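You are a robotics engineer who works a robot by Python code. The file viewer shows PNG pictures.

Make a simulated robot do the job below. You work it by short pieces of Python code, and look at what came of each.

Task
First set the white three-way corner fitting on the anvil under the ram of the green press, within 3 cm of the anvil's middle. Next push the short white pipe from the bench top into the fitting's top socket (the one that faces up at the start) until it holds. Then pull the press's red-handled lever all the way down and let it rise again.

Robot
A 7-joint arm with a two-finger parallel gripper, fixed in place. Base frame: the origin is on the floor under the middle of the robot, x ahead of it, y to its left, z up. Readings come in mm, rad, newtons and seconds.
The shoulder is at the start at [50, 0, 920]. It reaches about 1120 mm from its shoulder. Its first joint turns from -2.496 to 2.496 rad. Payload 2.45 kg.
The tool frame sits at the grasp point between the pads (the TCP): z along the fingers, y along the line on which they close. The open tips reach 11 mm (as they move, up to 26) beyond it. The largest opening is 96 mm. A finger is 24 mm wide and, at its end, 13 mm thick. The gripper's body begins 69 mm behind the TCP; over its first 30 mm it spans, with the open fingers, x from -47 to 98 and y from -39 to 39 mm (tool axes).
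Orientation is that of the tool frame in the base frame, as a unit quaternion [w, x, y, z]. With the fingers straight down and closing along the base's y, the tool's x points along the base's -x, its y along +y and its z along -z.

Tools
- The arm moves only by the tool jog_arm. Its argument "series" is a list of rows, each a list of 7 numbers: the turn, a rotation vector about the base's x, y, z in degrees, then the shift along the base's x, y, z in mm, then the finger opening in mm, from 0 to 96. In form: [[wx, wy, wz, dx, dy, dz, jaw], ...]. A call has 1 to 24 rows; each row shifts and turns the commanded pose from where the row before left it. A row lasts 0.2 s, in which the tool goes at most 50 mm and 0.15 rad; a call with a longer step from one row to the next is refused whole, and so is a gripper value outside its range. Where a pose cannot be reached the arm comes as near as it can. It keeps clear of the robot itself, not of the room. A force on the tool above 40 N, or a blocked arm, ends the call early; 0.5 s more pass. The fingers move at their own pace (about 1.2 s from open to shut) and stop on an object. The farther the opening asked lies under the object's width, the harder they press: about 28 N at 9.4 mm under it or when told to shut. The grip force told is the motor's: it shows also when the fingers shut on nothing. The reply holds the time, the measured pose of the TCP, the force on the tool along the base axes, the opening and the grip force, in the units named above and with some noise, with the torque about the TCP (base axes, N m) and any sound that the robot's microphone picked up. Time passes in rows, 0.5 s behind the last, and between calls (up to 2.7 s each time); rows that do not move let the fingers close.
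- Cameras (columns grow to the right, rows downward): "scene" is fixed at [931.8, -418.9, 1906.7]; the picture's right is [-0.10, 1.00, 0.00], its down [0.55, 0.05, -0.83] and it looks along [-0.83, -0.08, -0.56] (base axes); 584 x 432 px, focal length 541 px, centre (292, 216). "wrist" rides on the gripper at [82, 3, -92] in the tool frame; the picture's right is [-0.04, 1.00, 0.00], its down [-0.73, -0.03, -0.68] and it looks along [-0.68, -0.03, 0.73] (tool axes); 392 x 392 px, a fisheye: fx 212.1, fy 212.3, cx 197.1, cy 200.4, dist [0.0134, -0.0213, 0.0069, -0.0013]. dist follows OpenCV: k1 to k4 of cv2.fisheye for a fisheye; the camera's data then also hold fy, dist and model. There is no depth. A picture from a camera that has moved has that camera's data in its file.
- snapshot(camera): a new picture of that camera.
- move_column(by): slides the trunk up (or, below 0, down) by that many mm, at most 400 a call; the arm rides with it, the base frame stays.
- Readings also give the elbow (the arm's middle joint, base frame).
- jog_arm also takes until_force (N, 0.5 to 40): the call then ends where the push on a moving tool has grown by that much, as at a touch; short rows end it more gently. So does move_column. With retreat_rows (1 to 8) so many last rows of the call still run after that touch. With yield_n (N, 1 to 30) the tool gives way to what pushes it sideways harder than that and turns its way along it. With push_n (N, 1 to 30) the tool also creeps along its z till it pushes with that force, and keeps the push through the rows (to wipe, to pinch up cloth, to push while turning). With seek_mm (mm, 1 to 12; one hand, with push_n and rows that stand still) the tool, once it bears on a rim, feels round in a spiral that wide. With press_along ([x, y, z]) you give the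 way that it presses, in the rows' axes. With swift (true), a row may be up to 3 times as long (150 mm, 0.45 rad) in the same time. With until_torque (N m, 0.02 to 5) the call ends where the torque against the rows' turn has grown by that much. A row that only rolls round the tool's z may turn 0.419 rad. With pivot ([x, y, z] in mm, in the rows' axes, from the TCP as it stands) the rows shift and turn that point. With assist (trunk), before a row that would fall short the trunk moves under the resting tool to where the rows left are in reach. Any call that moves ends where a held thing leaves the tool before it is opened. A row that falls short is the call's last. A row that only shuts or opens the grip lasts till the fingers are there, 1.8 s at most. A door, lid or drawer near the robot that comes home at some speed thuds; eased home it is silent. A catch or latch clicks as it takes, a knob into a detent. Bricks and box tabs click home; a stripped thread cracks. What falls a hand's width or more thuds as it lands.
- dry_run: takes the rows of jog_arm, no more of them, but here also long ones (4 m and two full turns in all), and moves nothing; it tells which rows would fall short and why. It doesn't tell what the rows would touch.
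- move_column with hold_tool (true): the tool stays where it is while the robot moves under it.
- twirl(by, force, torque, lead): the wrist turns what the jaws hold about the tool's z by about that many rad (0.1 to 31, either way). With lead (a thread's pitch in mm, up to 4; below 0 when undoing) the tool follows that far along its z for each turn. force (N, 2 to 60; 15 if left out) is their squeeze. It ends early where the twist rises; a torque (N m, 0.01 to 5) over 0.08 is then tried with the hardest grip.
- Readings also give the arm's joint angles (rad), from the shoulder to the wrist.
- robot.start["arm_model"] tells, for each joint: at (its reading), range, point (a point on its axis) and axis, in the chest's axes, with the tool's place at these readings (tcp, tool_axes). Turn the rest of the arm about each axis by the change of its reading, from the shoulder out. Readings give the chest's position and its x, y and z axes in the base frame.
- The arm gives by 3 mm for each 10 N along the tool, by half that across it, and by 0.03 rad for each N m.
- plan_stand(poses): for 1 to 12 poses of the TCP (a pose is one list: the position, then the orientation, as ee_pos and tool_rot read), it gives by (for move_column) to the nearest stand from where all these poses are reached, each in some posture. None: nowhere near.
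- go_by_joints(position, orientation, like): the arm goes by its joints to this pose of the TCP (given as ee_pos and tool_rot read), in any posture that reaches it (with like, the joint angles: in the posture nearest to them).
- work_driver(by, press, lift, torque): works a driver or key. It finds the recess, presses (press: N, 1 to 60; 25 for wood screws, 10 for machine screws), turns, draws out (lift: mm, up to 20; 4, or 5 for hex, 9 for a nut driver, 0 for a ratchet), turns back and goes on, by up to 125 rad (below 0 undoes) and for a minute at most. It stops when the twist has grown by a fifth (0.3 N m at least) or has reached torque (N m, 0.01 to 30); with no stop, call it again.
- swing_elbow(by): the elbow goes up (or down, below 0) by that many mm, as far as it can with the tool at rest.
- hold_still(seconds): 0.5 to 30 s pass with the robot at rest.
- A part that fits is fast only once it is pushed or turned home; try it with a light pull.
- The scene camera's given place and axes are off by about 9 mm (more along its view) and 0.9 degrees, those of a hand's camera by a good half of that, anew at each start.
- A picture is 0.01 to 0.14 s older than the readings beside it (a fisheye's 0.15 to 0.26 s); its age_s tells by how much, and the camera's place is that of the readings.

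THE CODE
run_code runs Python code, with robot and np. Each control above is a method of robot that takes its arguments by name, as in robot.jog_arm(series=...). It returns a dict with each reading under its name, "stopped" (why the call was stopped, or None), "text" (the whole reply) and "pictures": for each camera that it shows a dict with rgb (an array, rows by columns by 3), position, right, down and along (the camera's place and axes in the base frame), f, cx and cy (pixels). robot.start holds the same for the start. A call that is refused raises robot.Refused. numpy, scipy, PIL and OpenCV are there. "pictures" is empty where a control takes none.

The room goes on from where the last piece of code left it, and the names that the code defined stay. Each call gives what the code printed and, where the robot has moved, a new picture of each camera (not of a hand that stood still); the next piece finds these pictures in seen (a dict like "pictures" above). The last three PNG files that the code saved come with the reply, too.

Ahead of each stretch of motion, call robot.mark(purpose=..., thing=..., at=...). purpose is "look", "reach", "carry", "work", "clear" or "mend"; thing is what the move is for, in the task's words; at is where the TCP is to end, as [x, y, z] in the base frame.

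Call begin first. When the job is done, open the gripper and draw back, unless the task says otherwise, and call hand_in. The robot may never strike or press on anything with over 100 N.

Request:
begin()

```text
The code runs in /workdir/runs/start0.
time_s: 0.0
ee_pos: [597.9, -288.6, 1014.1]
tool_rot: [0.0, 0.0, 1.0, -0.001]
ft_force: [-1.2, 0.1, 0.4]
torque: [0.02, 0.02, 0.0]
gripper_width: 95.8
gripper_force: 0.1
joint angles: [0.435, 0.267, 0.035, 0.223, -0.049, 0.482, -0.48]
elbow: [405.3, -186.7, 1342.3]
trunk travel left (down, up): [-580.0, 60.0]
chest position: [0.4, -0.1, 1005.1]
chest axes: [[1.0, 0.0, 0.0], [0.0, 1.0, 0.0], [0.0, 0.0, 1.0]]
at 0 s; pictures: scene, wrist
```

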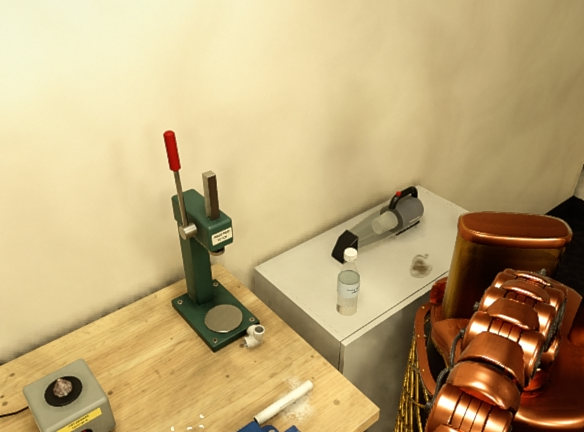

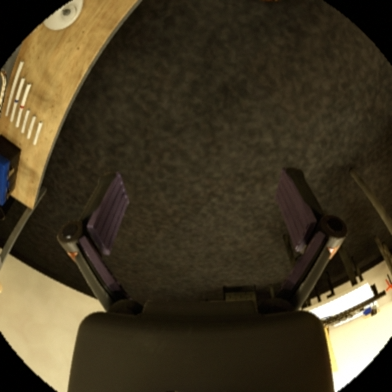

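```python
import numpy as np, cv2
from PIL import Image
s=robot.start
for k,v in s.items():
    if k!='pictures': print(k, v)
for c,p in s['pictures'].items():
    print(c,{k:v for k,v in p.items() if k!='rgb'})
im=s['pictures']['scene']['rgb']
Image.fromarray(im).resize((584*2,432*2),Image.LANCZOS).save('a.png')
Image.fromarray(im[110:370,140:300]).resize((160*4,260*4),Image.LANCZOS).save('b.png')
Image.fromarray(s['pictures']['wrist']['rgb']).resize((392*3,392*3),Image.LANCZOS).save('c.png')
```

```text
stopped None
text time_s: 0.0
ee_pos: [597.9, -288.6, 1014.1]
tool_rot: [0.0, 0.0, 1.0, -0.001]
ft_force: [-1.2, 0.1, 0.4]
torque: [0.02, 0.02, 0.0]
gripper_width: 95.8
gripper_force: 0.1
joint angles: [0.435, 0.267, 0.035, 0.223, -0.049, 0.482, -0.48]
elbow: [405.3, -186.7, 1342.3]
trunk travel left (down, up): [-580.0, 60.0]
chest position: [0.4, -0.1, 1005.1]
chest axes: [[1.0, 0.0, 0.0], [0.0, 1.0, 0.0], [0.0, 0.0, 1.0]]
time_s 0.0
ee_pos [597.9, -288.6, 1014.1]
tool_rot [0.0, 0.0, 1.0, -0.001]
ft_force [-1.2, 0.1, 0.4]
torque [0.02, 0.02, 0.0]
gripper_width 95.8
gripper_force 0.1
joint angles [0.435, 0.267, 0.035, 0.223, -0.049, 0.482, -0.48]
elbow [405.3, -186.7, 1342.3]
trunk travel left (down, up) [-580.0, 60.0]
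chest position [0.4, -0.1, 1005.1]
chest axes [[1.0, 0.0, 0.0], [0.0, 1.0, 0.0], [0.0, 0.0, 1.0]]
arm_model {'at': [0.43529, 0.26634, 0.03456, 0.22375, -0.04852, 0.48241, -0.47979], 'range': [[-2.46091, 2.46091], [-0.41888, 0.64577], [-0.62832, 0.62832], [-0.29671, 0.64577], [-2.86234, 2.86234], [-0.68068, 0.68068], [-3.00197, 3.00197]], 'point': [[50.0, 0.0, -84.9], [98.7, -22.6, 127.4], [188.2, -66.9, 224.5], [402.4, -186.0, 338.3], [463.8, -217.9, 329.7], [597.8, -287.4, 220.5], [597.7, -287.4, 160.5]], 'axis': [[0.0, 0.0, -1.0], [1.265, 2.7202, 0.0], [1.2648, -0.5882, -1.4333], [1.8624, 3.5347, 0.1928], [0.8807, -0.4573, -0.1236], [1.3824, 2.6625, 0.0001], [-0.0004, 0.0003, -1.0]], 'slides': [False, False, False, False, False, False, False], 'tcp': [597.7, -287.4, 8.9], 'tool_axes': [[-1.0, -0.0008, 0.0004], [-0.0008, 1.0, 0.0003], [-0.0004, 0.0003, -1.0]]}
scene {'position': array([ 931.8, -418.9, 1906.7]), 'right': array([-0.0955,  0.9954,  0.    ]), 'down': array([ 0.5534,  0.0531, -0.8312]), 'along': array([-0.8274, -0.0794, -0.556 ]), 'f': 541.1, 'cx': 292.0, 'cy': 216.0, 'age_s': 0.014}
wrist {'position': array([ 516.3, -285.7, 1106.6]), 'right': array([3.980e-02, 9.992e-01, 6.000e-04]), 'down': array([ 0.7344, -0.0297,  0.678 ]), 'along': array([ 0.6775, -0.0266, -0.735 ]), 'f': 212.1, 'cx': 197.1, 'cy': 200.4, 'fy': 212.3, 'dist': array([ 0.0134, -0.0213,  0.0069, -0.0013]), 'model': 'fisheye', 'age_s': 0.249}
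at 0 s; pictures: a.png, b.png, c.png
```

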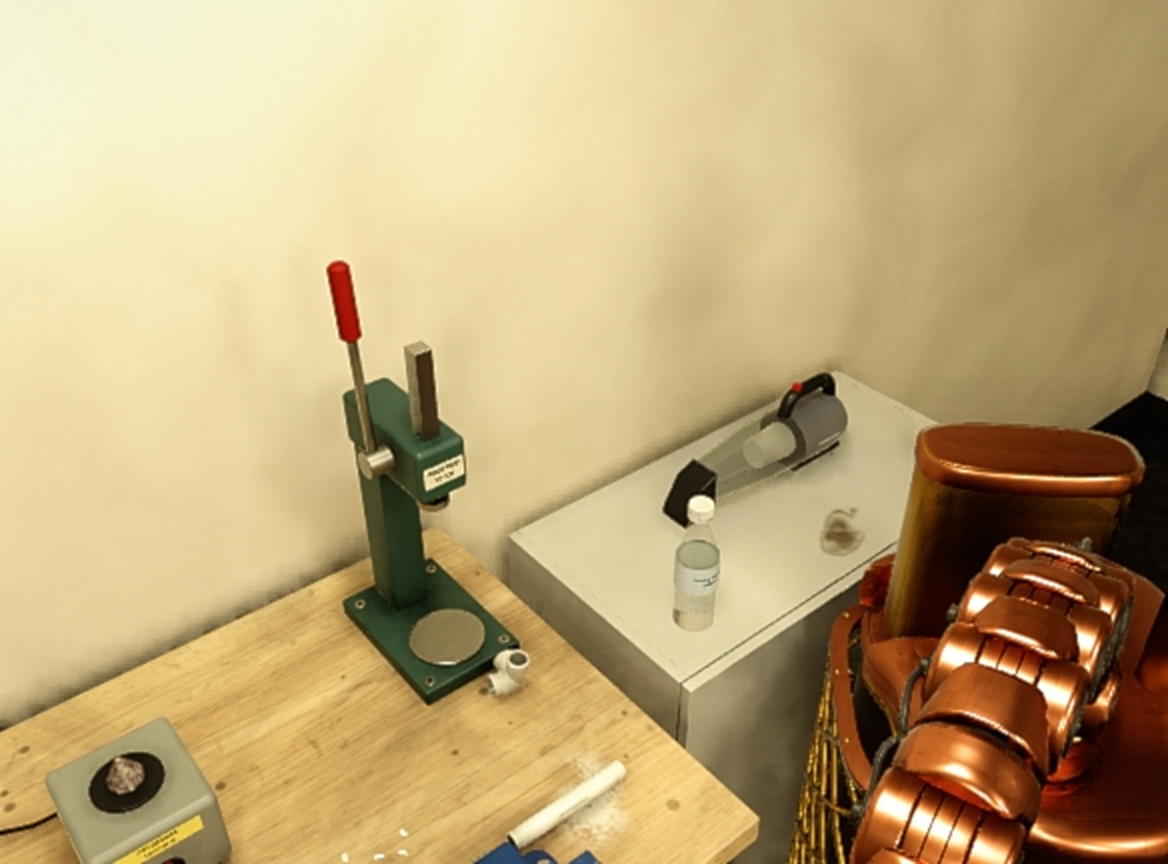

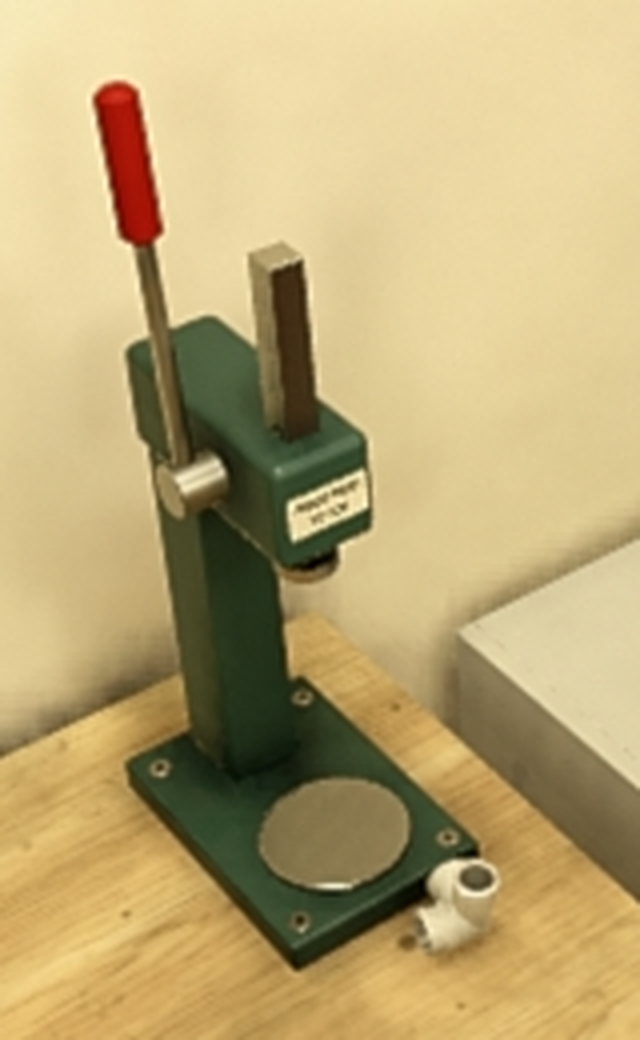

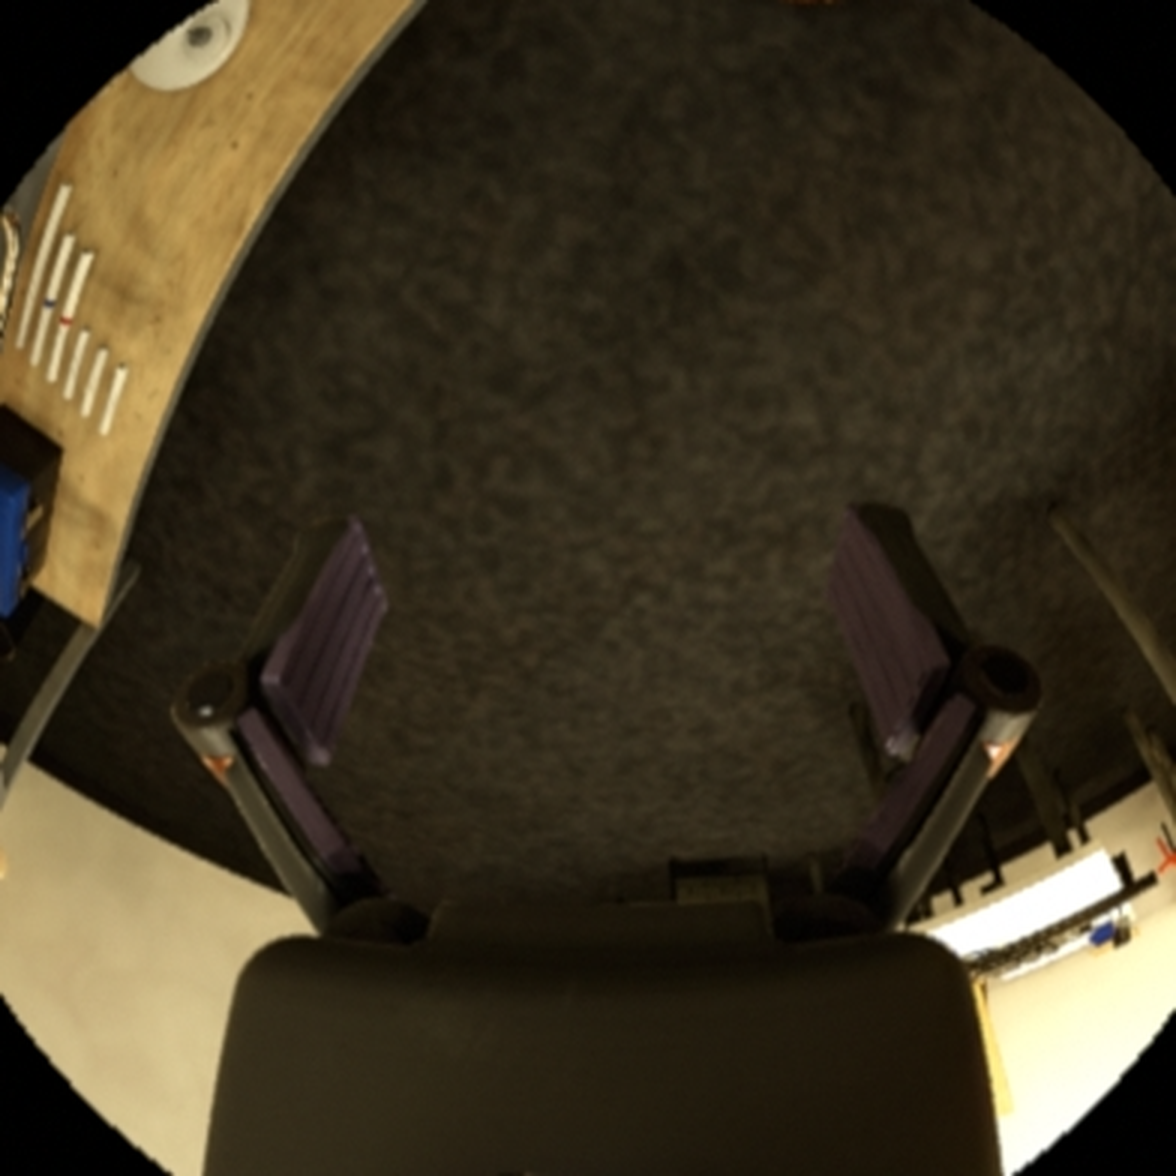

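```python
from scipy.spatial.transform import Rotation as Rot
from scipy.optimize import least_squares
np.set_printoptions(precision=3,suppress=True,linewidth=150)
def ray(p,u,v):
    if p.get('model')=='fisheye':
        x=(u-p['cx'])/p['f']; y=(v-p['cy'])/p['fy']; td=np.hypot(x,y); th=td; k=p['dist']
        for _ in range(20):
            f=th*(1+k[0]*th**2+k[1]*th**4+k[2]*th**6+k[3]*th**8)-td
            df=1+3*k[0]*th**2+5*k[1]*th**4+7*k[2]*th**6+9*k[3]*th**8
            th-=f/df
        sc=np.sin(th)/max(td,1e-9); d=np.array([x*sc,y*sc,np.cos(th)])
    else:
        d=np.array([(u-p['cx'])/p['f'],(v-p['cy'])/p['f'],1.])
    w=d[0]*np.array(p['right'])+d[1]*np.array(p['down'])+d[2]*np.array(p['along'])
    return w/np.linalg.norm(w)
def proj(p,X):
    X=np.atleast_2d(X)-np.array(p['position'])
    x=X@p['right'];y=X@p['down'];z=X@p['along']
    if p.get('model')=='fisheye':
        r=np.hypot(x,y);th=np.arctan2(r,z);k=p['dist']
        td=th*(1+k[0]*th**2+k[1]*th**4+k[2]*th**6+k[3]*th**8)
        return np.c_[p['cx']+p['f']*td*x/np.maximum(r,1e-9),p['cy']+p['fy']*td*y/np.maximum(r,1e-9)]
    return np.c_[p['cx']+p['f']*x/z,p['cy']+p['f']*y/z]
def onz(p,u,v,z):
    d=ray(p,u,v);o=np.array(p['position']);return o+d*(z-o[2])/d[2]
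def avg(cam,n=8):
    ims=[]
    for i in range(n):
        r=robot.snapshot(camera=cam); p=r['pictures'][cam]; ims.append(p['rgb'].astype(float))
    p=dict(p); p['rgb']=np.clip(np.mean(ims,0)+.5,0,255).astype(np.uint8); return p
def crop(p,x0,y0,x1,y1,sc,name,pts=None,grid=10,lines=None,gain=1.0):
    im=p['rgb'][y0:y1,x0:x1]
    if gain!=1.0: im=(255*(im/255.)**gain).astype(np.uint8)
    im=cv2.resize(im,None,fx=sc,fy=sc,interpolation=cv2.INTER_CUBIC).copy()
    T=lambda q:(int(round((q[0]-x0+.5)*sc)),int(round((q[1]-y0+.5)*sc)))
    if grid:
        for x in range((x0//grid+1)*grid,x1,grid):
            X=T((x,0))[0]; cv2.line(im,(X,0),(X,8),(255,0,0),1); cv2.putText(im,str(x),(X-12,20),0,.35,(255,0,0),1)
        for y in range((y0//grid+1)*grid,y1,grid):
            Y=T((0,y))[1]; cv2.line(im,(0,Y),(8,Y),(255,0,0),1); cv2.putText(im,str(y),(10,Y+4),0,.35,(255,0,0),1)
    if pts is not None:
        for q in pts: cv2.circle(im,T(q),2,(255,0,255),-1)
    if lines is not None:
        for L in lines:
            cv2.polylines(im,[np.array([T(q) for q in L],np.int32)],False,(0,120,255),1,cv2.LINE_AA)
    Image.fromarray(im).save(name)
S0=avg('scene',12); W0=avg('wrist',6)
crop(S0,160,255,290,365,9,'a.png')
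crop(S0,150,120,250,270,8,'b.png')
crop(S0,220,350,400,432,7,'c.png')
print(robot.snapshot(camera='scene')['text'])
```

```text
taken
at 0 s; pictures: a.png, b.png, c.png
```

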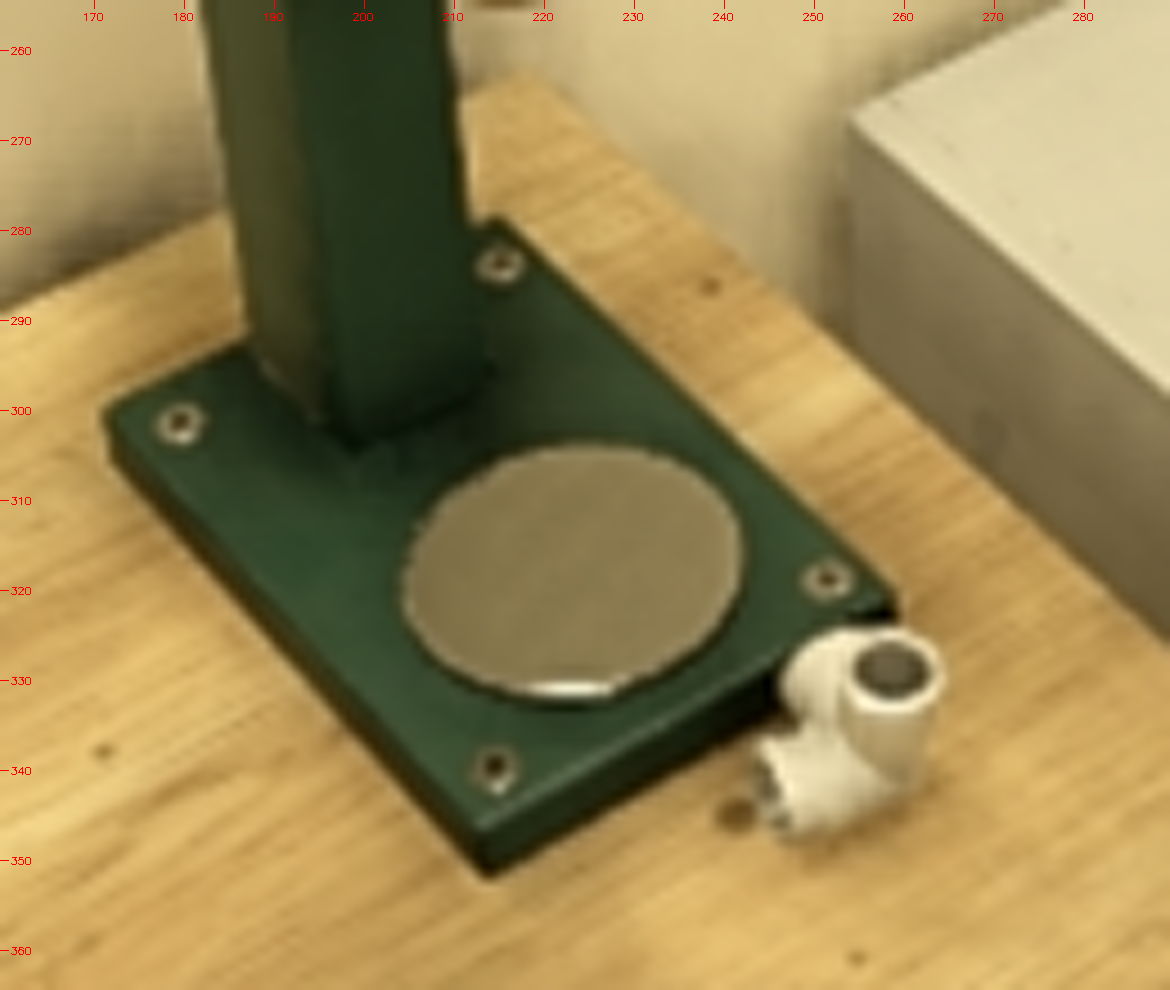

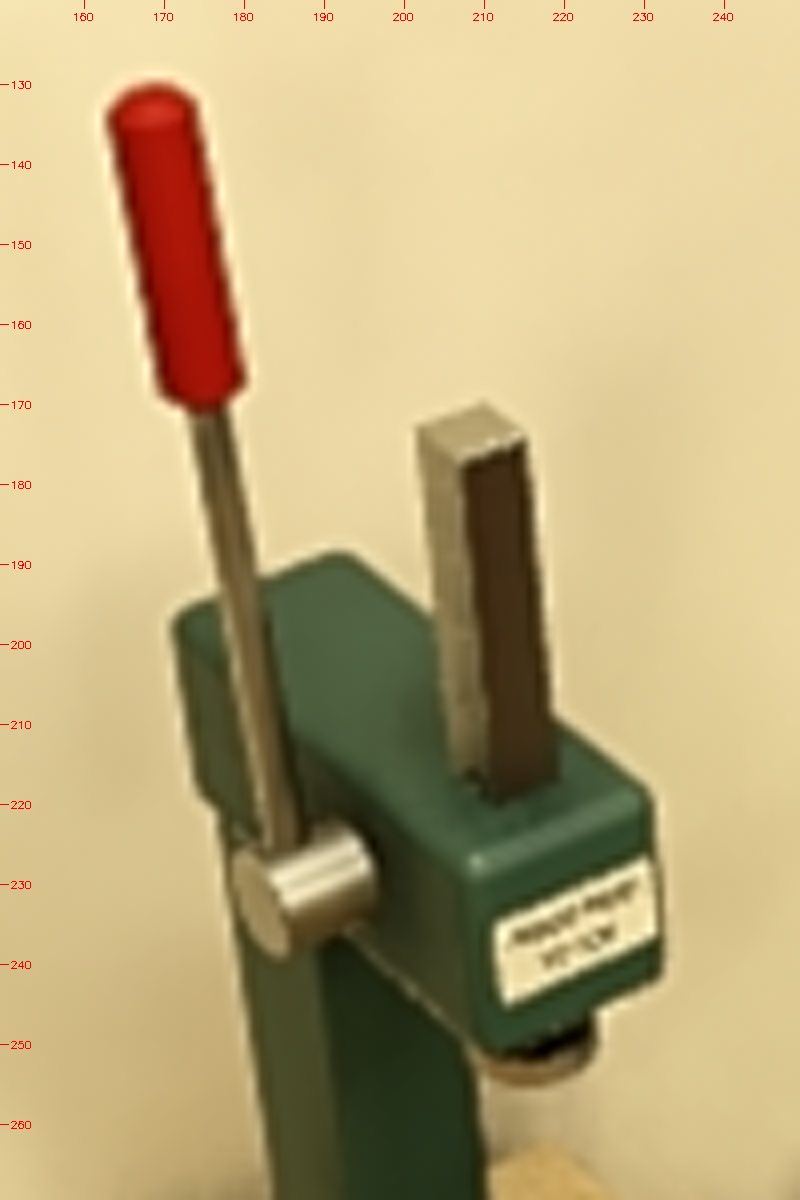

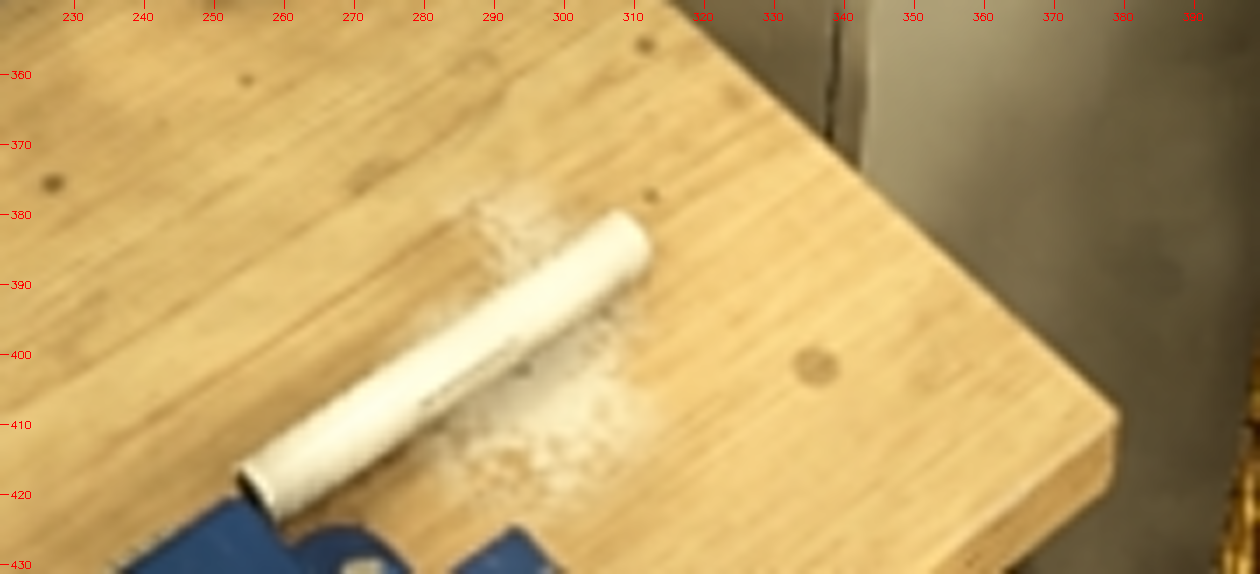

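```python
crop(W0,0,0,160,220,5,'a.png')
for z in [700,750,800,850,900,950]:
    print(z)
    a=onz(S0,379,408.5,z);b=onz(S0,350,429,z);c=onz(S0,218,263,z);d=onz(S0,0,366,z)
    print(' scene',a,b,c,d, np.degrees(np.arctan2(*(d-c)[1::-1])), np.degrees(np.arctan2(*(a-c)[1::-1])),np.linalg.norm(a-c))
    print(' wrist',[onz(W0,u/3,v/3,z) for u,v in [(412,0),(243,245),(100,620)]])
    p1=onz(S0,256,419.5,z+11);p2=onz(S0,310,383,z+11)
    print(' pipe',p1,p2,np.linalg.norm(p1-p2),' anvil',onz(S0,223,317.5,z+25),np.linalg.norm(onz(S0,204.3,320,z+25)-onz(S0,242,316,z+25)),'fit',onz(S0,258.7,329,z+50))
```

```text
700
 scene [  16.715 -277.879  700.   ] [  84.982 -353.047  700.   ] [-540.123 -824.049  700.   ] [  -23.308 -1342.376   700.   ] -45.08368907587404 44.44583122154303 779.9813300477485
 wrist [array([ 420.475, -384.159,  700.   ]), array([ 559.546, -519.344,  700.   ]), array([ 897.55 , -857.205,  700.   ])]
 pipe [  88.067 -591.874  711.   ] [ -39.113 -462.899  711.   ] 181.13346472009613  anvil [-249.066 -744.853  725.   ] 114.99717833912491 fit [-187.439 -624.322  750.   ]
750
 scene [  54.632 -283.722  750.   ] [ 120.07  -355.776  750.   ] [-479.134 -807.261  750.   ] [   16.267 -1304.111   750.   ] -45.08368907587407 44.44583122154303 747.6625544594601
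 wrist [array([ 432.259, -372.052,  750.   ]), array([ 554.228, -490.612,  750.   ]), array([ 850.667, -786.927,  750.   ])]
 pipe [ 123.349 -584.641  761.   ] [   1.487 -461.059  761.   ] 173.55909553384126  anvil [-199.101 -731.061  775.   ] 110.13142652651918 fit [-139.058 -615.443  800.   ]
800
 scene [  92.549 -289.565  800.   ] [ 155.158 -358.504  800.   ] [-418.144 -790.474  800.   ] [   55.842 -1265.847   800.   ] -45.08368907587404 44.445831221543024 715.3437788711719
 wrist [array([ 444.043, -359.944,  800.   ]), array([ 548.91 , -461.881,  800.   ]), array([ 803.785, -716.648,  800.   ])]
 pipe [ 158.631 -577.408  811.   ] [  42.087 -459.219  811.   ] 165.98472634758656  anvil [-149.137 -717.27   825.   ] 105.26567471391333 fit [ -90.677 -606.563  850.   ]
850
 scene [ 130.466 -295.409  850.   ] [ 190.246 -361.233  850.   ] [-357.154 -773.686  850.   ] [   95.417 -1227.582   850.   ] -45.08368907587405 44.44583122154303 683.0250032828837
 wrist [array([ 455.826, -347.836,  850.   ]), array([ 543.592, -433.149,  850.   ]), array([ 756.902, -646.37 ,  850.   ])]
 pipe [ 193.913 -570.174  861.   ] [  82.687 -457.379  861.   ] 158.41035716133183  anvil [ -99.172 -703.478  875.   ] 100.39992290130762 fit [ -42.297 -597.683  900.   ]
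900
 scene [ 168.383 -301.252  900.   ] [ 225.334 -363.962  900.   ] [-296.165 -756.899  900.   ] [  134.993 -1189.318   900.   ] -45.08368907587403 44.44583122154301 650.7062276945957
 wrist [array([ 467.61 , -335.729,  900.   ]), array([ 538.274, -404.418,  900.   ]), array([ 710.019, -576.091,  900.   ])]
 pipe [ 229.195 -562.941  911.   ] [ 123.288 -455.539  911.   ] 150.83598797507705  anvil [ -49.207 -689.686  925.   ] 95.53417108870174 fit [   6.084 -588.804  950.   ]
950
 scene [ 206.299 -307.095  950.   ] [ 260.423 -366.69   950.   ] [-235.175 -740.111  950.   ] [  174.568 -1151.053   950.   ] -45.08368907587405 44.44583122154304 618.3874521063071
 wrist [array([ 479.394, -323.621,  950.   ]), array([ 532.956, -375.687,  950.   ]), array([ 663.137, -505.813,  950.   ])]
 pipe [ 264.477 -555.708  961.   ] [ 163.888 -453.699  961.   ] 143.26161878882223  anvil [   0.758 -675.894  975.   ] 90.66841927609602 fit [  54.465 -579.924 1000.   ]
at 0 s; pictures: a.png
```

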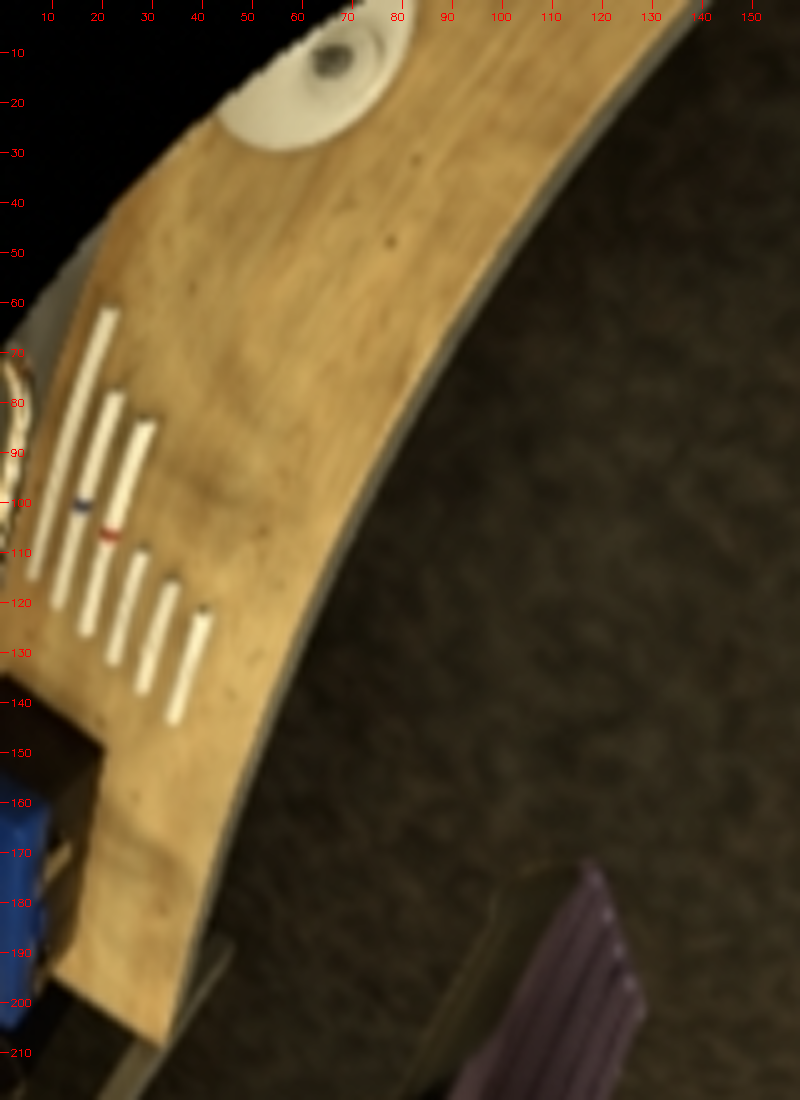

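```python
print('foot',onz(W0,45,189,0), onz(W0,45,189,0)[:2].sum())
for z in (800,850,900,950): print(z,[onz(W0,u,v,z)[:2].sum() for u,v in [(27,38),(20,47),(10,70)]])
am=robot.start['arm_model']
AT=np.array(am['at']);RG=np.array(am['range']);PT=np.array(am['point']);AX=np.array(am['axis'])
def fk(q,chest=1005.1,allp=False):
    R=np.eye(3);t=np.zeros(3);ps=[]
    for i in range(7):
        ps.append(R@PT[i]+t+[0,0,chest])
        Ri=Rot.from_rotvec(AX[i]*(q[i]-AT[i])).as_matrix()
        t=t+R@(PT[i]-Ri@PT[i]);R=R@Ri
    p=R@np.array(am['tcp'])+t+[0,0,chest];M=R@np.array(am['tool_axes']).T
    return (p,M,np.array(ps)) if allp else (p,M)
def ik(p,M,q0,chest=1005.1):
    def f(q):
        a,B=fk(q,chest);return np.r_[a-p,300*Rot.from_matrix(B@M.T).as_rotvec(),1.0*(q-q0),3*q[2]]
    r=least_squares(f,np.clip(q0,RG[:,0]+1e-3,RG[:,1]-1e-3),bounds=(RG[:,0],RG[:,1]));return r.x,np.linalg.norm(r.fun[:6])
def ori(head,pitch,roll=0):
    # heading of fingers (deg), pitch below the horizontal, camera on top at roll 0
    h,p=np.radians([head,pitch])
    z=np.array([np.cos(h)*np.cos(p),np.sin(h)*np.cos(p),-np.sin(p)])
    x=np.array([np.cos(h)*np.sin(p),np.sin(h)*np.sin(p),np.cos(p)])
    return np.c_[x,np.cross(z,x),z]@Rot.from_euler('z',roll,degrees=True).as_matrix()
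def q2M(q): return Rot.from_quat([q[1],q[2],q[3],q[0]]).as_matrix()
def M2q(M):
    q=Rot.from_matrix(M).as_quat();return [q[3],q[0],q[1],q[2]]
rng=np.random.default_rng(0)
def alls(p,M,chest=1005.1):
    out=[]
    for j5 in(-2,-.7,.7,2):
      for j6 in(-.3,.3):
        for j7 in(-2,0,2):
            q,e=ik(np.array(p,float),M,np.array([1.6,.25,0,.25,j5,j6,j7]),chest)
            if e<2 and not any(np.abs(q-o).max()<.6 for o in out): out.append(q)
    return out
for nm,p,M in [('fit-90',[-42,-590,900],ori(-90,45)),('fit-115',[-42,-590,900],ori(-115,45)),('fit-135',[-42,-590,900],ori(-135,45)),('fit-65',[-42,-590,900],ori(-65,45)),
  ('pipe',[138,-514,880],ori(-45,90)),('ins-135',[-100,-700,1000],ori(-135,0)),('ins-90',[-100,-700,1000],ori(-90,0)),('ins-65',[-100,-700,1000],ori(-65,0))]:
    print(nm)
    for q in alls(p,M): print('   ',q)
```

```text
foot [ 1360.737 -1555.048     0.   ] -194.31159694959138
800 [np.float64(-109.53453940927665), np.float64(-120.03685493411155), np.float64(-125.86952593732275)]
850 [np.float64(-54.06576259758771), np.float64(-62.8553717419864), np.float64(-67.73685699777229)]
900 [np.float64(1.4030142141012902), np.float64(-5.6738885498612035), np.float64(-9.604188058222007)]
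950 [np.float64(56.87179102579023), np.float64(51.507594642263996), np.float64(48.52848088132839)]
fit-90
    [ 1.777  0.312 -0.115  0.44  -0.307 -0.124 -2.773]
    [ 2.087  0.273 -0.628  0.408 -0.354 -0.138 -1.911]
    [ 1.61   0.301  0.189  0.431 -0.273 -0.087  3.002]
    [ 1.439  0.264  0.628  0.401  0.207 -0.041  1.771]
fit-115
    [ 1.981  0.262 -0.625  0.389 -0.154  0.011 -1.72 ]
    [ 1.64   0.316  0.142  0.443  0.506 -0.149  2.656]
    [ 1.938  0.283 -0.339  0.417  0.593 -0.046 -3.002]
fit-135
    [ 1.779  0.31  -0.517  0.415 -0.83   0.112 -0.823]
    [ 1.565  0.328 -0.25   0.554 -2.22   0.201  0.362]
    [ 1.236  0.303  0.221  0.527 -2.19   0.313 -0.305]
    [ 1.582  0.328  0.152  0.441  0.939 -0.204  2.56 ]
    [ 1.921  0.272 -0.597  0.356 -0.215  0.148 -1.424]
fit-65
    [ 1.697  0.319  0.054  0.444 -1.036 -0.154 -2.692]
    [1.482 0.258 0.628 0.352 0.088 0.136 1.554]
    [1.63  0.308 0.571 0.426 0.938 0.085 0.67 ]
    [ 1.847  0.324  0.264  0.566  2.349  0.211 -0.452]
pipe
    [ 1.379  0.303 -0.158  0.516 -2.205 -0.08  -1.264]
    [ 1.193  0.284  0.195  0.358 -0.339  0.283  2.662]
    [ 1.425  0.302  0.135  0.52   2.266 -0.072  0.009]
    [ 1.604  0.284 -0.198  0.356  0.344  0.285  2.398]
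ins-135
    [ 0.459  0.582  0.623  0.001 -1.482  0.216 -1.475]
    [ 1.474  0.38  -0.047  0.453 -2.162  0.477 -0.135]
    [ 1.422  0.372  0.249  0.317  0.548 -0.348  2.605]
ins-90
    [ 1.717  0.358  0.1    0.358 -0.398 -0.317 -3.002]
    [ 2.297  0.329 -0.562  0.487 -2.862  0.502  0.525]
    [ 1.799  0.364  0.2    0.526  2.565  0.515 -0.199]
ins-65
    [ 1.74   0.379  0.135  0.32  -1.033 -0.351 -2.619]
    [1.626 0.377 0.518 0.342 1.488 0.398 0.438]
    [2.132 0.384 0.014 0.43  2.1   0.474 0.226]
at 0 s; pictures: none, as the robot has not moved
```

```python
from scipy.spatial.transform import Slerp, RotationSpline
from scipy.interpolate import CubicSpline, PchipInterpolator
cur=dict(p=np.array(robot.start['ee_pos']),M=q2M(robot.start['tool_rot']),j=96.,q=np.array(robot.start['joint angles']))
def path(wps,v=40,w=7,start=None,ease=True,n=None):
    st=start or (cur['p'],cur['M'],cur['j'])
    W=[st]+list(wps);P=np.array([a[0] for a in W],float);Rs=Rot.from_matrix([a[1] for a in W]);J=np.array([a[2] for a in W],float)
    d=[max(np.linalg.norm(P[i+1]-P[i])/v,np.degrees((Rs[i+1]*Rs[i].inv()).magnitude())/w,1e-3) for i in range(len(W)-1)]
    T=np.r_[0,np.cumsum(d)];N=n or max(1,int(np.ceil(T[-1]))+(1 if ease else 0))
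    sp=np.ones(N)
    if ease and N>2: sp[0]=.5;sp[-1]=.5
    t=np.clip(np.r_[0,np.cumsum(sp)]/sp.sum()*T[-1],0,T[-1])
    p=PchipInterpolator(T,P)(t);R=Slerp(T,Rs)(t);j=np.interp(t,T,J)
    return [[*np.degrees((R[i+1]*R[i].inv()).as_rotvec()).tolist(),*(p[i+1]-p[i]).tolist(),float(j[i+1])] for i in range(N)]
def upd(r,j=None,show=True):
    cur['p']=np.array(r['ee_pos']);cur['M']=q2M(r['tool_rot']);cur['q']=np.array(r['joint angles']);cur['r']=r
    if j is not None: cur['j']=j
    if show: print(r['text'].replace('\n',' | '),'\nSTOP:',r['stopped'])
    return r
def jog(rows,show=True,**k): return upd(robot.jog_arm(series=rows,**k),rows[-1][6],show)
A=(np.array([170,-440,1050.]),ori(-110,72),80)
B=(np.array([10,-480,1010.]),ori(-100,55),60)
rows=path([A]);print(len(rows),robot.dry_run(series=rows)['text'])
rows=path([A,B]);print(len(rows),robot.dry_run(series=rows))
for a in (A,B): print(alls(a[0],a[1]))
```

```text
13 every row is in reach
17 {'stopped': None, 'text': 'every row is in reach', 'every row is in reach': '', 'pictures': {}}
[array([ 1.119,  0.155, -0.235,  0.607, -1.832, -0.05 , -0.238]), array([ 1.141,  0.133, -0.114,  0.646, -2.563,  0.02 ,  0.308]), array([ 0.955,  0.109,  0.173,  0.49 , -0.836,  0.262, -1.732]), array([ 1.298,  0.156,  0.233,  0.579,  1.528, -0.171,  1.867]), array([ 1.282,  0.121, -0.133,  0.468,  0.053,  0.221, -2.416]), array([ 1.333,  0.119, -0.116,  0.646,  2.814,  0.018,  1.025])]
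[array([ 1.59 ,  0.187, -0.242,  0.546, -0.458, -0.079, -2.123]), array([ 1.702,  0.193, -0.591,  0.559, -0.647, -0.196, -1.397]), array([ 1.677,  0.173, -0.016,  0.532,  0.225, -0.039,  3.002]), array([ 1.633,  0.197,  0.347,  0.56 ,  0.622, -0.167,  2.002]), array([ 1.648,  0.172, -0.06 ,  0.529,  0.048, -0.032, -3.002])]
at 0 s; pictures: scene, wrist
```

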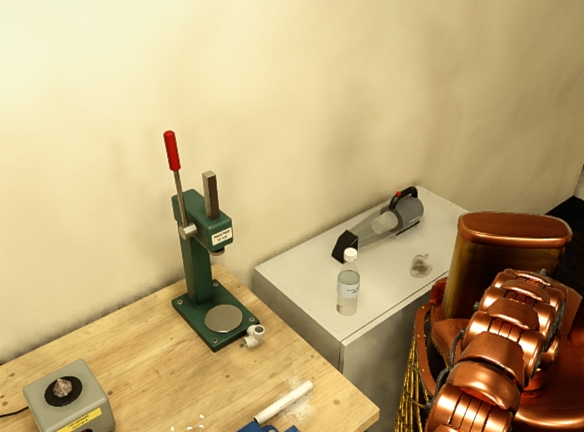

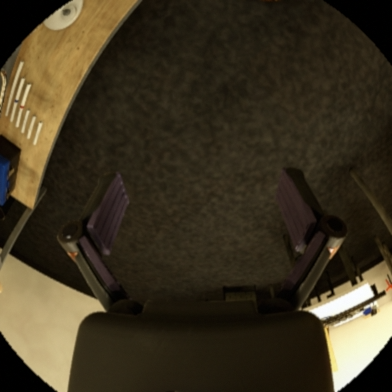

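```python
A=(np.array([170,-450,1040.]),ori(-110,62),75)
robot.mark(purpose='reach',thing='white three-way corner fitting',at=A[0].tolist())
r=jog(path([A]))
W1=avg('wrist',6);S1=avg('scene',6)
crop(W1,0,0,392,392,3,'a.png',grid=20)
```

```text
time_s: 3.3 | ee_pos: [169.5, -448.4, 1041.4] | tool_rot: [-0.199, -0.558, 0.794, -0.135] | ft_force: [1.0, -0.1, 0.1] | torque: [0.06, 0.0, 0.0] | gripper_width: 74.4 | gripper_force: 0.1 | joint angles: [1.052, 0.035, 0.091, 0.536, -0.866, 0.243, -1.705] | elbow: [120.8, -194.2, 1422.7] | joints allow a turn about the tool's z of: [5.934, -1.396] | trunk travel left (down, up): [-580.0, 60.0] | chest position: [0.4, -0.2, 1005.1] | chest axes: [[1.0, 0.0, 0.0], [0.0, 1.0, 0.0001], [0.0, -0.0001, 1.0]] 
STOP: None
at 3 s; pictures: scene, wrist, a.png
```

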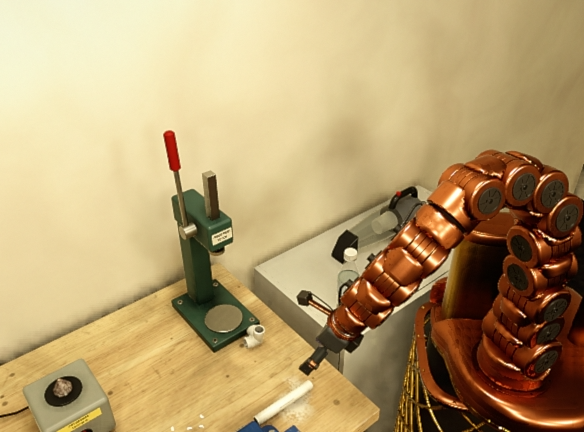

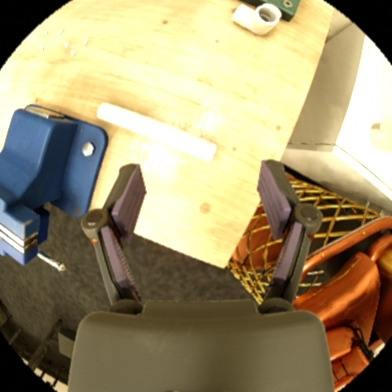

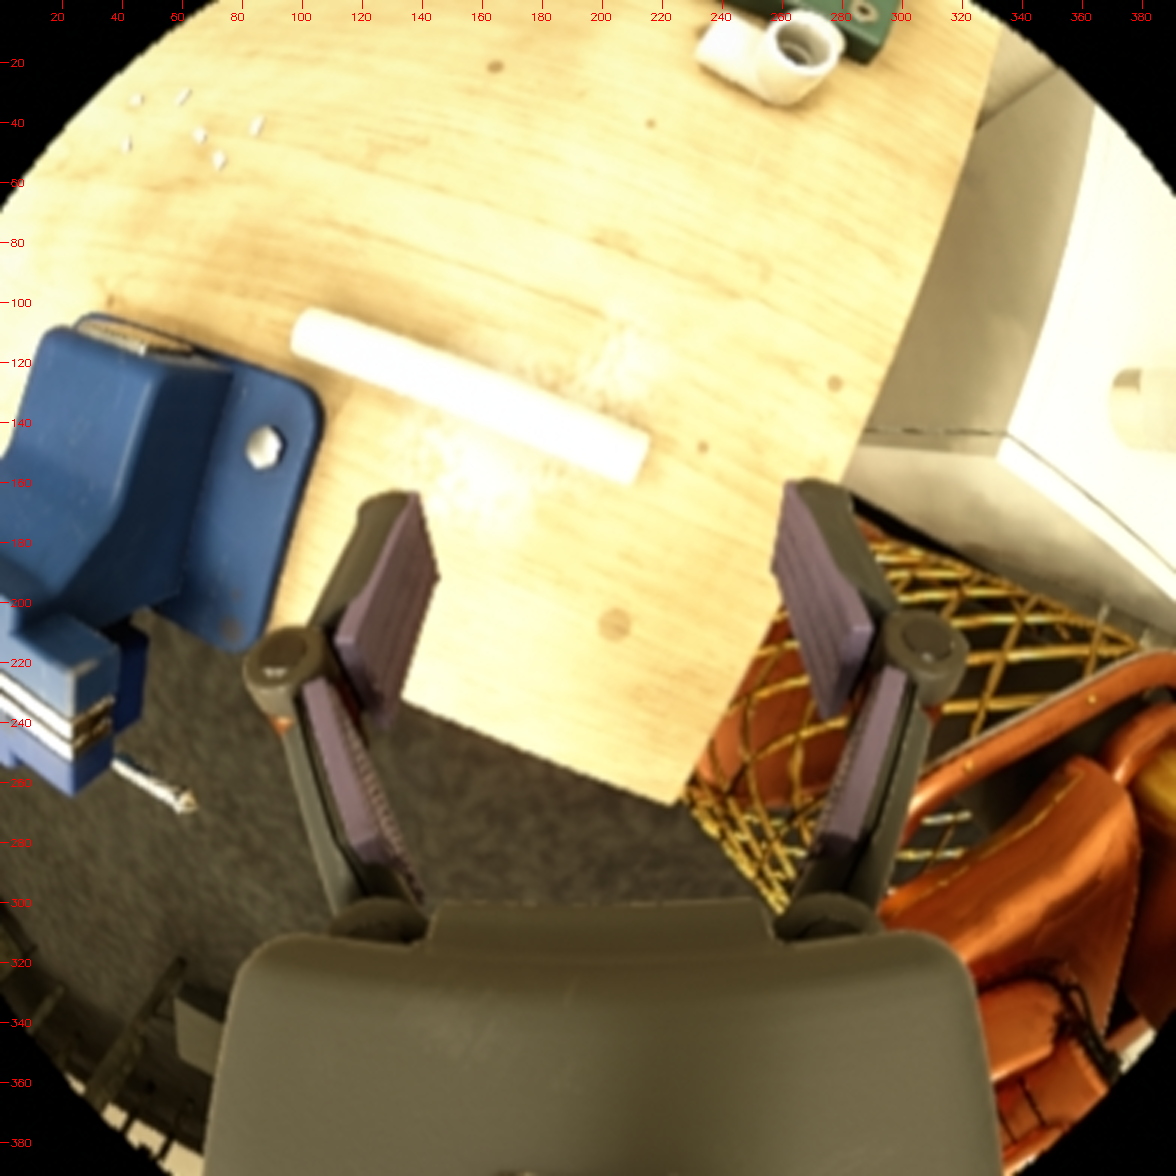

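```python
def tri(obs):
    A_=np.zeros((3,3));b=np.zeros(3)
    for p,(u,v) in obs:
        d=ray(p,u,v);Pm=np.eye(3)-np.outer(d,d);A_+=Pm;b+=Pm@np.array(p['position'])
    X=np.linalg.solve(A_,b)
    return X,[ (proj(p,X)[0]-uv).round(1).tolist() for p,uv in obs]
m={'k1':((336,401.8),(204.3,207.3)),'k2':((312.4,377.3),(233.6,148.3)),'k3':((311.5,355.9),(277.7,127)),'k4':((254.8,360.8),(216.3,40.5)),'k5':((227,375.6),(164.5,21.5)),'corner':((379.3,408.7),(224.5,267.5)),'fit':((258.7,329),(268,14)),'b1':((251.5,318.8),(287.5,3))}
for k,(a,b) in m.items(): print(k,*tri([(S0,a),(W1,b)]))
print({k:v for k,v in W1.items() if k!='rgb'})
crop(S1,280,275,380,385,9,'a.png',pts=proj(S1,[cur['p'],W1['position']]))
print(fk(cur['q'])[0],cur['p'])
```

```text
k1 [ 179.365 -401.873  921.36 ] [[-2.9, 1.0], [3.4, 4.4]]
k2 [ 125.592 -455.688  932.349] [[-2.4, 0.3], [2.5, 4.3]]
k3 [  73.387 -461.502  942.919] [[-2.4, 0.3], [2.6, 4.5]]
k4 [  96.209 -583.527  938.047] [[0.6, 0.6], [0.2, -1.6]]
k5 [ 137.282 -640.289  928.222] [[0.9, 1.0], [0.3, -2.2]]
corner [ 184.646 -307.935  913.39 ] [[-2.6, 2.0], [3.7, 3.4]]
fit [  46.16  -579.603  985.846] [[0.9, 1.8], [2.0, -3.5]]
b1 [  -3.934 -605.851  963.862] [[0.6, 2.6], [3.3, -3.4]]
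{'position': array([ 159.1, -476.8, 1161. ]), 'right': array([-0.926,  0.376, -0.013]), 'down': array([0.361, 0.897, 0.255]), 'along': array([ 0.108,  0.232, -0.967]), 'f': 212.1, 'cx': 197.1, 'cy': 200.4, 'fy': 212.3, 'dist': array([ 0.013, -0.021,  0.007, -0.001]), 'model': 'fisheye', 'age_s': 0.228}
[ 104.63  -418.993 1123.613] [ 169.5 -448.4 1041.4]
at 3 s; pictures: a.png
```

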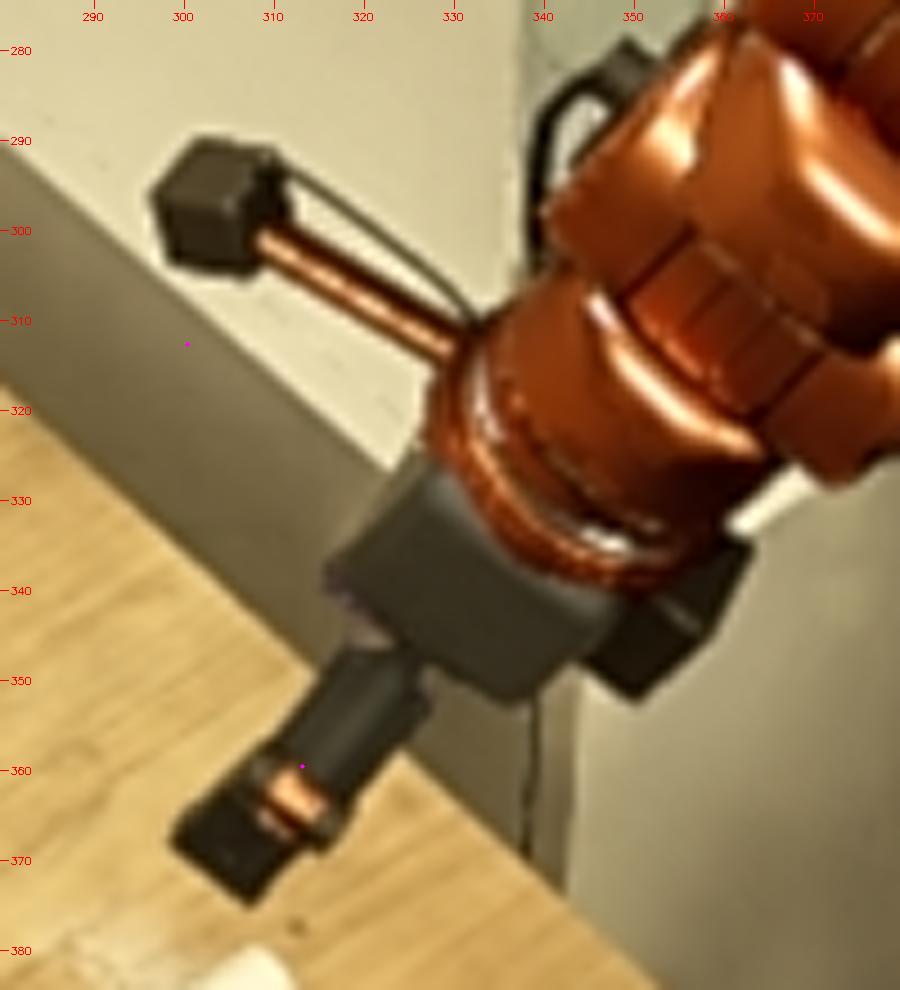

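```python
W1['tp']=cur['p'].copy();W1['tM']=cur['M'].copy()
W0['tp']=np.array(robot.start['ee_pos']);W0['tM']=q2M(robot.start['tool_rot'])
def camM(p): return np.c_[p['right'],p['down'],p['along']]
def corr(p,d):
    C=camM(p);q=dict(p);q['position']=np.array(p['position'])+C@d[3:6]
    C=C@Rot.from_rotvec(np.radians(d[:3])).as_matrix();q['right'],q['down'],q['along']=C.T;return q
V={'S':S0,'W1':W1}
OB={k:{'S':a,'W1':b} for k,(a,b) in m.items()}
PLANE=['k1','k2','k3','k4','k5','corner']
KNOWN=[('S',W1['tp']+W1['tM']@[0,-48,16],(303,371),1.5),('S',W1['position']-14*W1['along'],(304.3,298),1.5)]
def ba(verbose=True):
    names=list(OB);wv=[k for k in V if k[0]=='W']
    X0=[tri([(V[c],uv) for c,uv in OB[n].items()])[0] for n in names]
    def cams(x): return {c:corr(V[c],x[:6]) if c[0]=='S' else corr(V[c],x[6:12]+x[13+6*wv.index(c):19+6*wv.index(c)]) for c in V}
    o=13+6*len(wv)
    def f(x):
        C=cams(x);X=x[o:].reshape(-1,3)
        r=[x[:3]/.6,x[3:6]/[5,5,9],x[6:9]/.35,x[9:12]/[3,3,5],(x[13:o].reshape(-1,6)/[.06,.06,.06,.25,.25,.25]).ravel()]
        for n,P in zip(names,X):
            for c,uv in OB[n].items(): r.append((proj(C[c],P)[0]-uv)/(.4 if c[0]=='S' else .6))
            if n in PLANE: r.append([(P[2]-x[12])/.3])
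        for c,P,uv,s in KNOWN: r.append((proj(C[c],P)[0]-uv)/s)
        return np.concatenate(r)
    x0=np.r_[np.zeros(12),900,np.zeros(6*len(wv)),np.ravel(X0)]
    r=least_squares(f,x0,loss='soft_l1',f_scale=2);x=r.x;sd=np.sqrt(np.diag(np.linalg.inv(r.jac.T@r.jac)))
    C=cams(x);X=dict(zip(names,x[o:].reshape(-1,3)))
    if verbose:
        print('cost',r.cost,'\n',x[:13],'\n',sd[:13])
        for n in names: print(n,X[n].round(1),{c:(proj(C[c],X[n])[0]-uv).round(1).tolist() for c,uv in OB[n].items()})
        for c,P,uv,s in KNOWN: print(proj(C[c],P)[0]-uv)
    return x,C,X
x,C,X=ba()
Z=x[12]
an=onz(C['S'],223,317.5,Z+25);print('anvil',an,np.linalg.norm(onz(C['S'],204.3,320,Z+25)-onz(C['S'],242,316,Z+25)))
for h in range(200,520,20): print(h,proj(C['S'],an+[0,0,h]))
```

```text
cost 3.3688483554643973 
 [ -0.681  -0.394  -0.209  -1.661   2.844  -2.2    -0.09   -0.112  -0.013  -0.832   0.021   2.729 901.04 ] 
 [0.257 0.244 0.306 4.612 4.772 8.653 0.283 0.33  0.312 2.656 2.467 3.338 4.469]
k1 [ 184.2 -402.6  901.1] {'S': [-0.1, 0.2], 'W1': [0.2, 0.1]}
k2 [ 123.8 -458.4  901.1] {'S': [-0.0, 0.2], 'W1': [0.2, -0.1]}
k3 [  61.  -464.8  901.1] {'S': [0.1, 0.1], 'W1': [0.0, -0.2]}
k4 [  89.4 -597.1  901. ] {'S': [0.0, 0.0], 'W1': [0.0, -0.0]}
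k5 [ 138.4 -653.6  901. ] {'S': [0.1, -0.0], 'W1': [-0.1, -0.1]}
corner [ 191.  -308.5  901. ] {'S': [0.1, -0.3], 'W1': [-0.4, 0.0]}
fit [  29.5 -595.7  945.9] {'S': [-0.1, -0.2], 'W1': [-0.1, 0.2]}
b1 [ -22.4 -622.6  925.1] {'S': [-0.0, -0.1], 'W1': [-0.1, 0.1]}
[0.938 0.384]
[-1.352  0.735]
anvil [ -18.262 -694.324  926.04 ] 94.20805610054596
200 [[216.661 255.152]]
220 [[215.964 248.287]]
240 [[215.253 241.295]]
260 [[214.53  234.173]]
280 [[213.792 226.916]]
300 [[213.041 219.522]]
320 [[212.275 211.985]]
340 [[211.494 204.303]]
360 [[210.699 196.469]]
380 [[209.887 188.481]]
400 [[209.059 180.334]]
420 [[208.214 172.022]]
440 [[207.353 163.541]]
460 [[206.473 154.885]]
480 [[205.575 146.049]]
500 [[204.659 137.028]]
at 3 s; pictures: none, as the robot has not moved
```

```python
Mg=ori(-85,35)
G=np.array([29.5,-595.7,946])
B=(G-Mg[:,2]*65+[0,0,8],Mg,56)
rows=path([B],v=35,w=6);d=robot.dry_run(series=rows)['text'];print(B[0],len(rows),d)
print(robot.dry_run(series=path([B,(G-Mg[:,2]*12,Mg,56),(np.array([-18,-684,990.]),Mg,56)],v=35,w=6))['text'])
if 'every row' in d:
    robot.mark(purpose='reach',thing='white three-way corner fitting',at=B[0].tolist())
    r=jog(rows)
    def grab(n=6):
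        p=avg('wrist',n);p['tp']=cur['p'].copy();p['tM']=cur['M'].copy();p['w']=cur['r']['gripper_width'];return p
    W2=grab();S2=avg('scene',6)
    crop(W2,0,0,392,392,3,'a.png',grid=20)
```

```text
[  24.859 -542.658  991.282] 8 every row is in reach
would fall short: row 6 (row 6: joint 4 at its end (1 is at the shoulder); short by 21.0 mm and 0.087 rad; another posture of the arm reaches the last pose; with assist the robot looks for a place from which the rows are in reach)
time_s: 5.9 | ee_pos: [49.4, -529.3, 998.5] | tool_rot: [0.289, 0.644, -0.637, 0.308] | ft_force: [0.0, -0.3, -0.5] | torque: [-0.01, -0.01, 0.0] | gripper_width: 56.6 | gripper_force: 0.0 | joint angles: [1.597, 0.063, -0.017, 0.639, -0.136, -0.161, -3.0] | elbow: [48.0, -234.7, 1367.7] | out of reach, approached as far as the arm can: row 7 (row 7: joint 4, 7 at its end (1 is at the shoulder); short by 16.0 mm and 0.07 rad) | joints allow a turn about the tool's z of: [6.283, -0.349] | trunk travel left (down, up): [-580.0, 60.0] | chest position: [0.7, -0.3, 1004.7] | chest axes: [[1.0, 0.0, 0.0001], [0.0, 1.0, 0.0], [-0.0001, 0.0, 1.0]] 
STOP: None
at 6 s; pictures: scene, wrist, a.png
```

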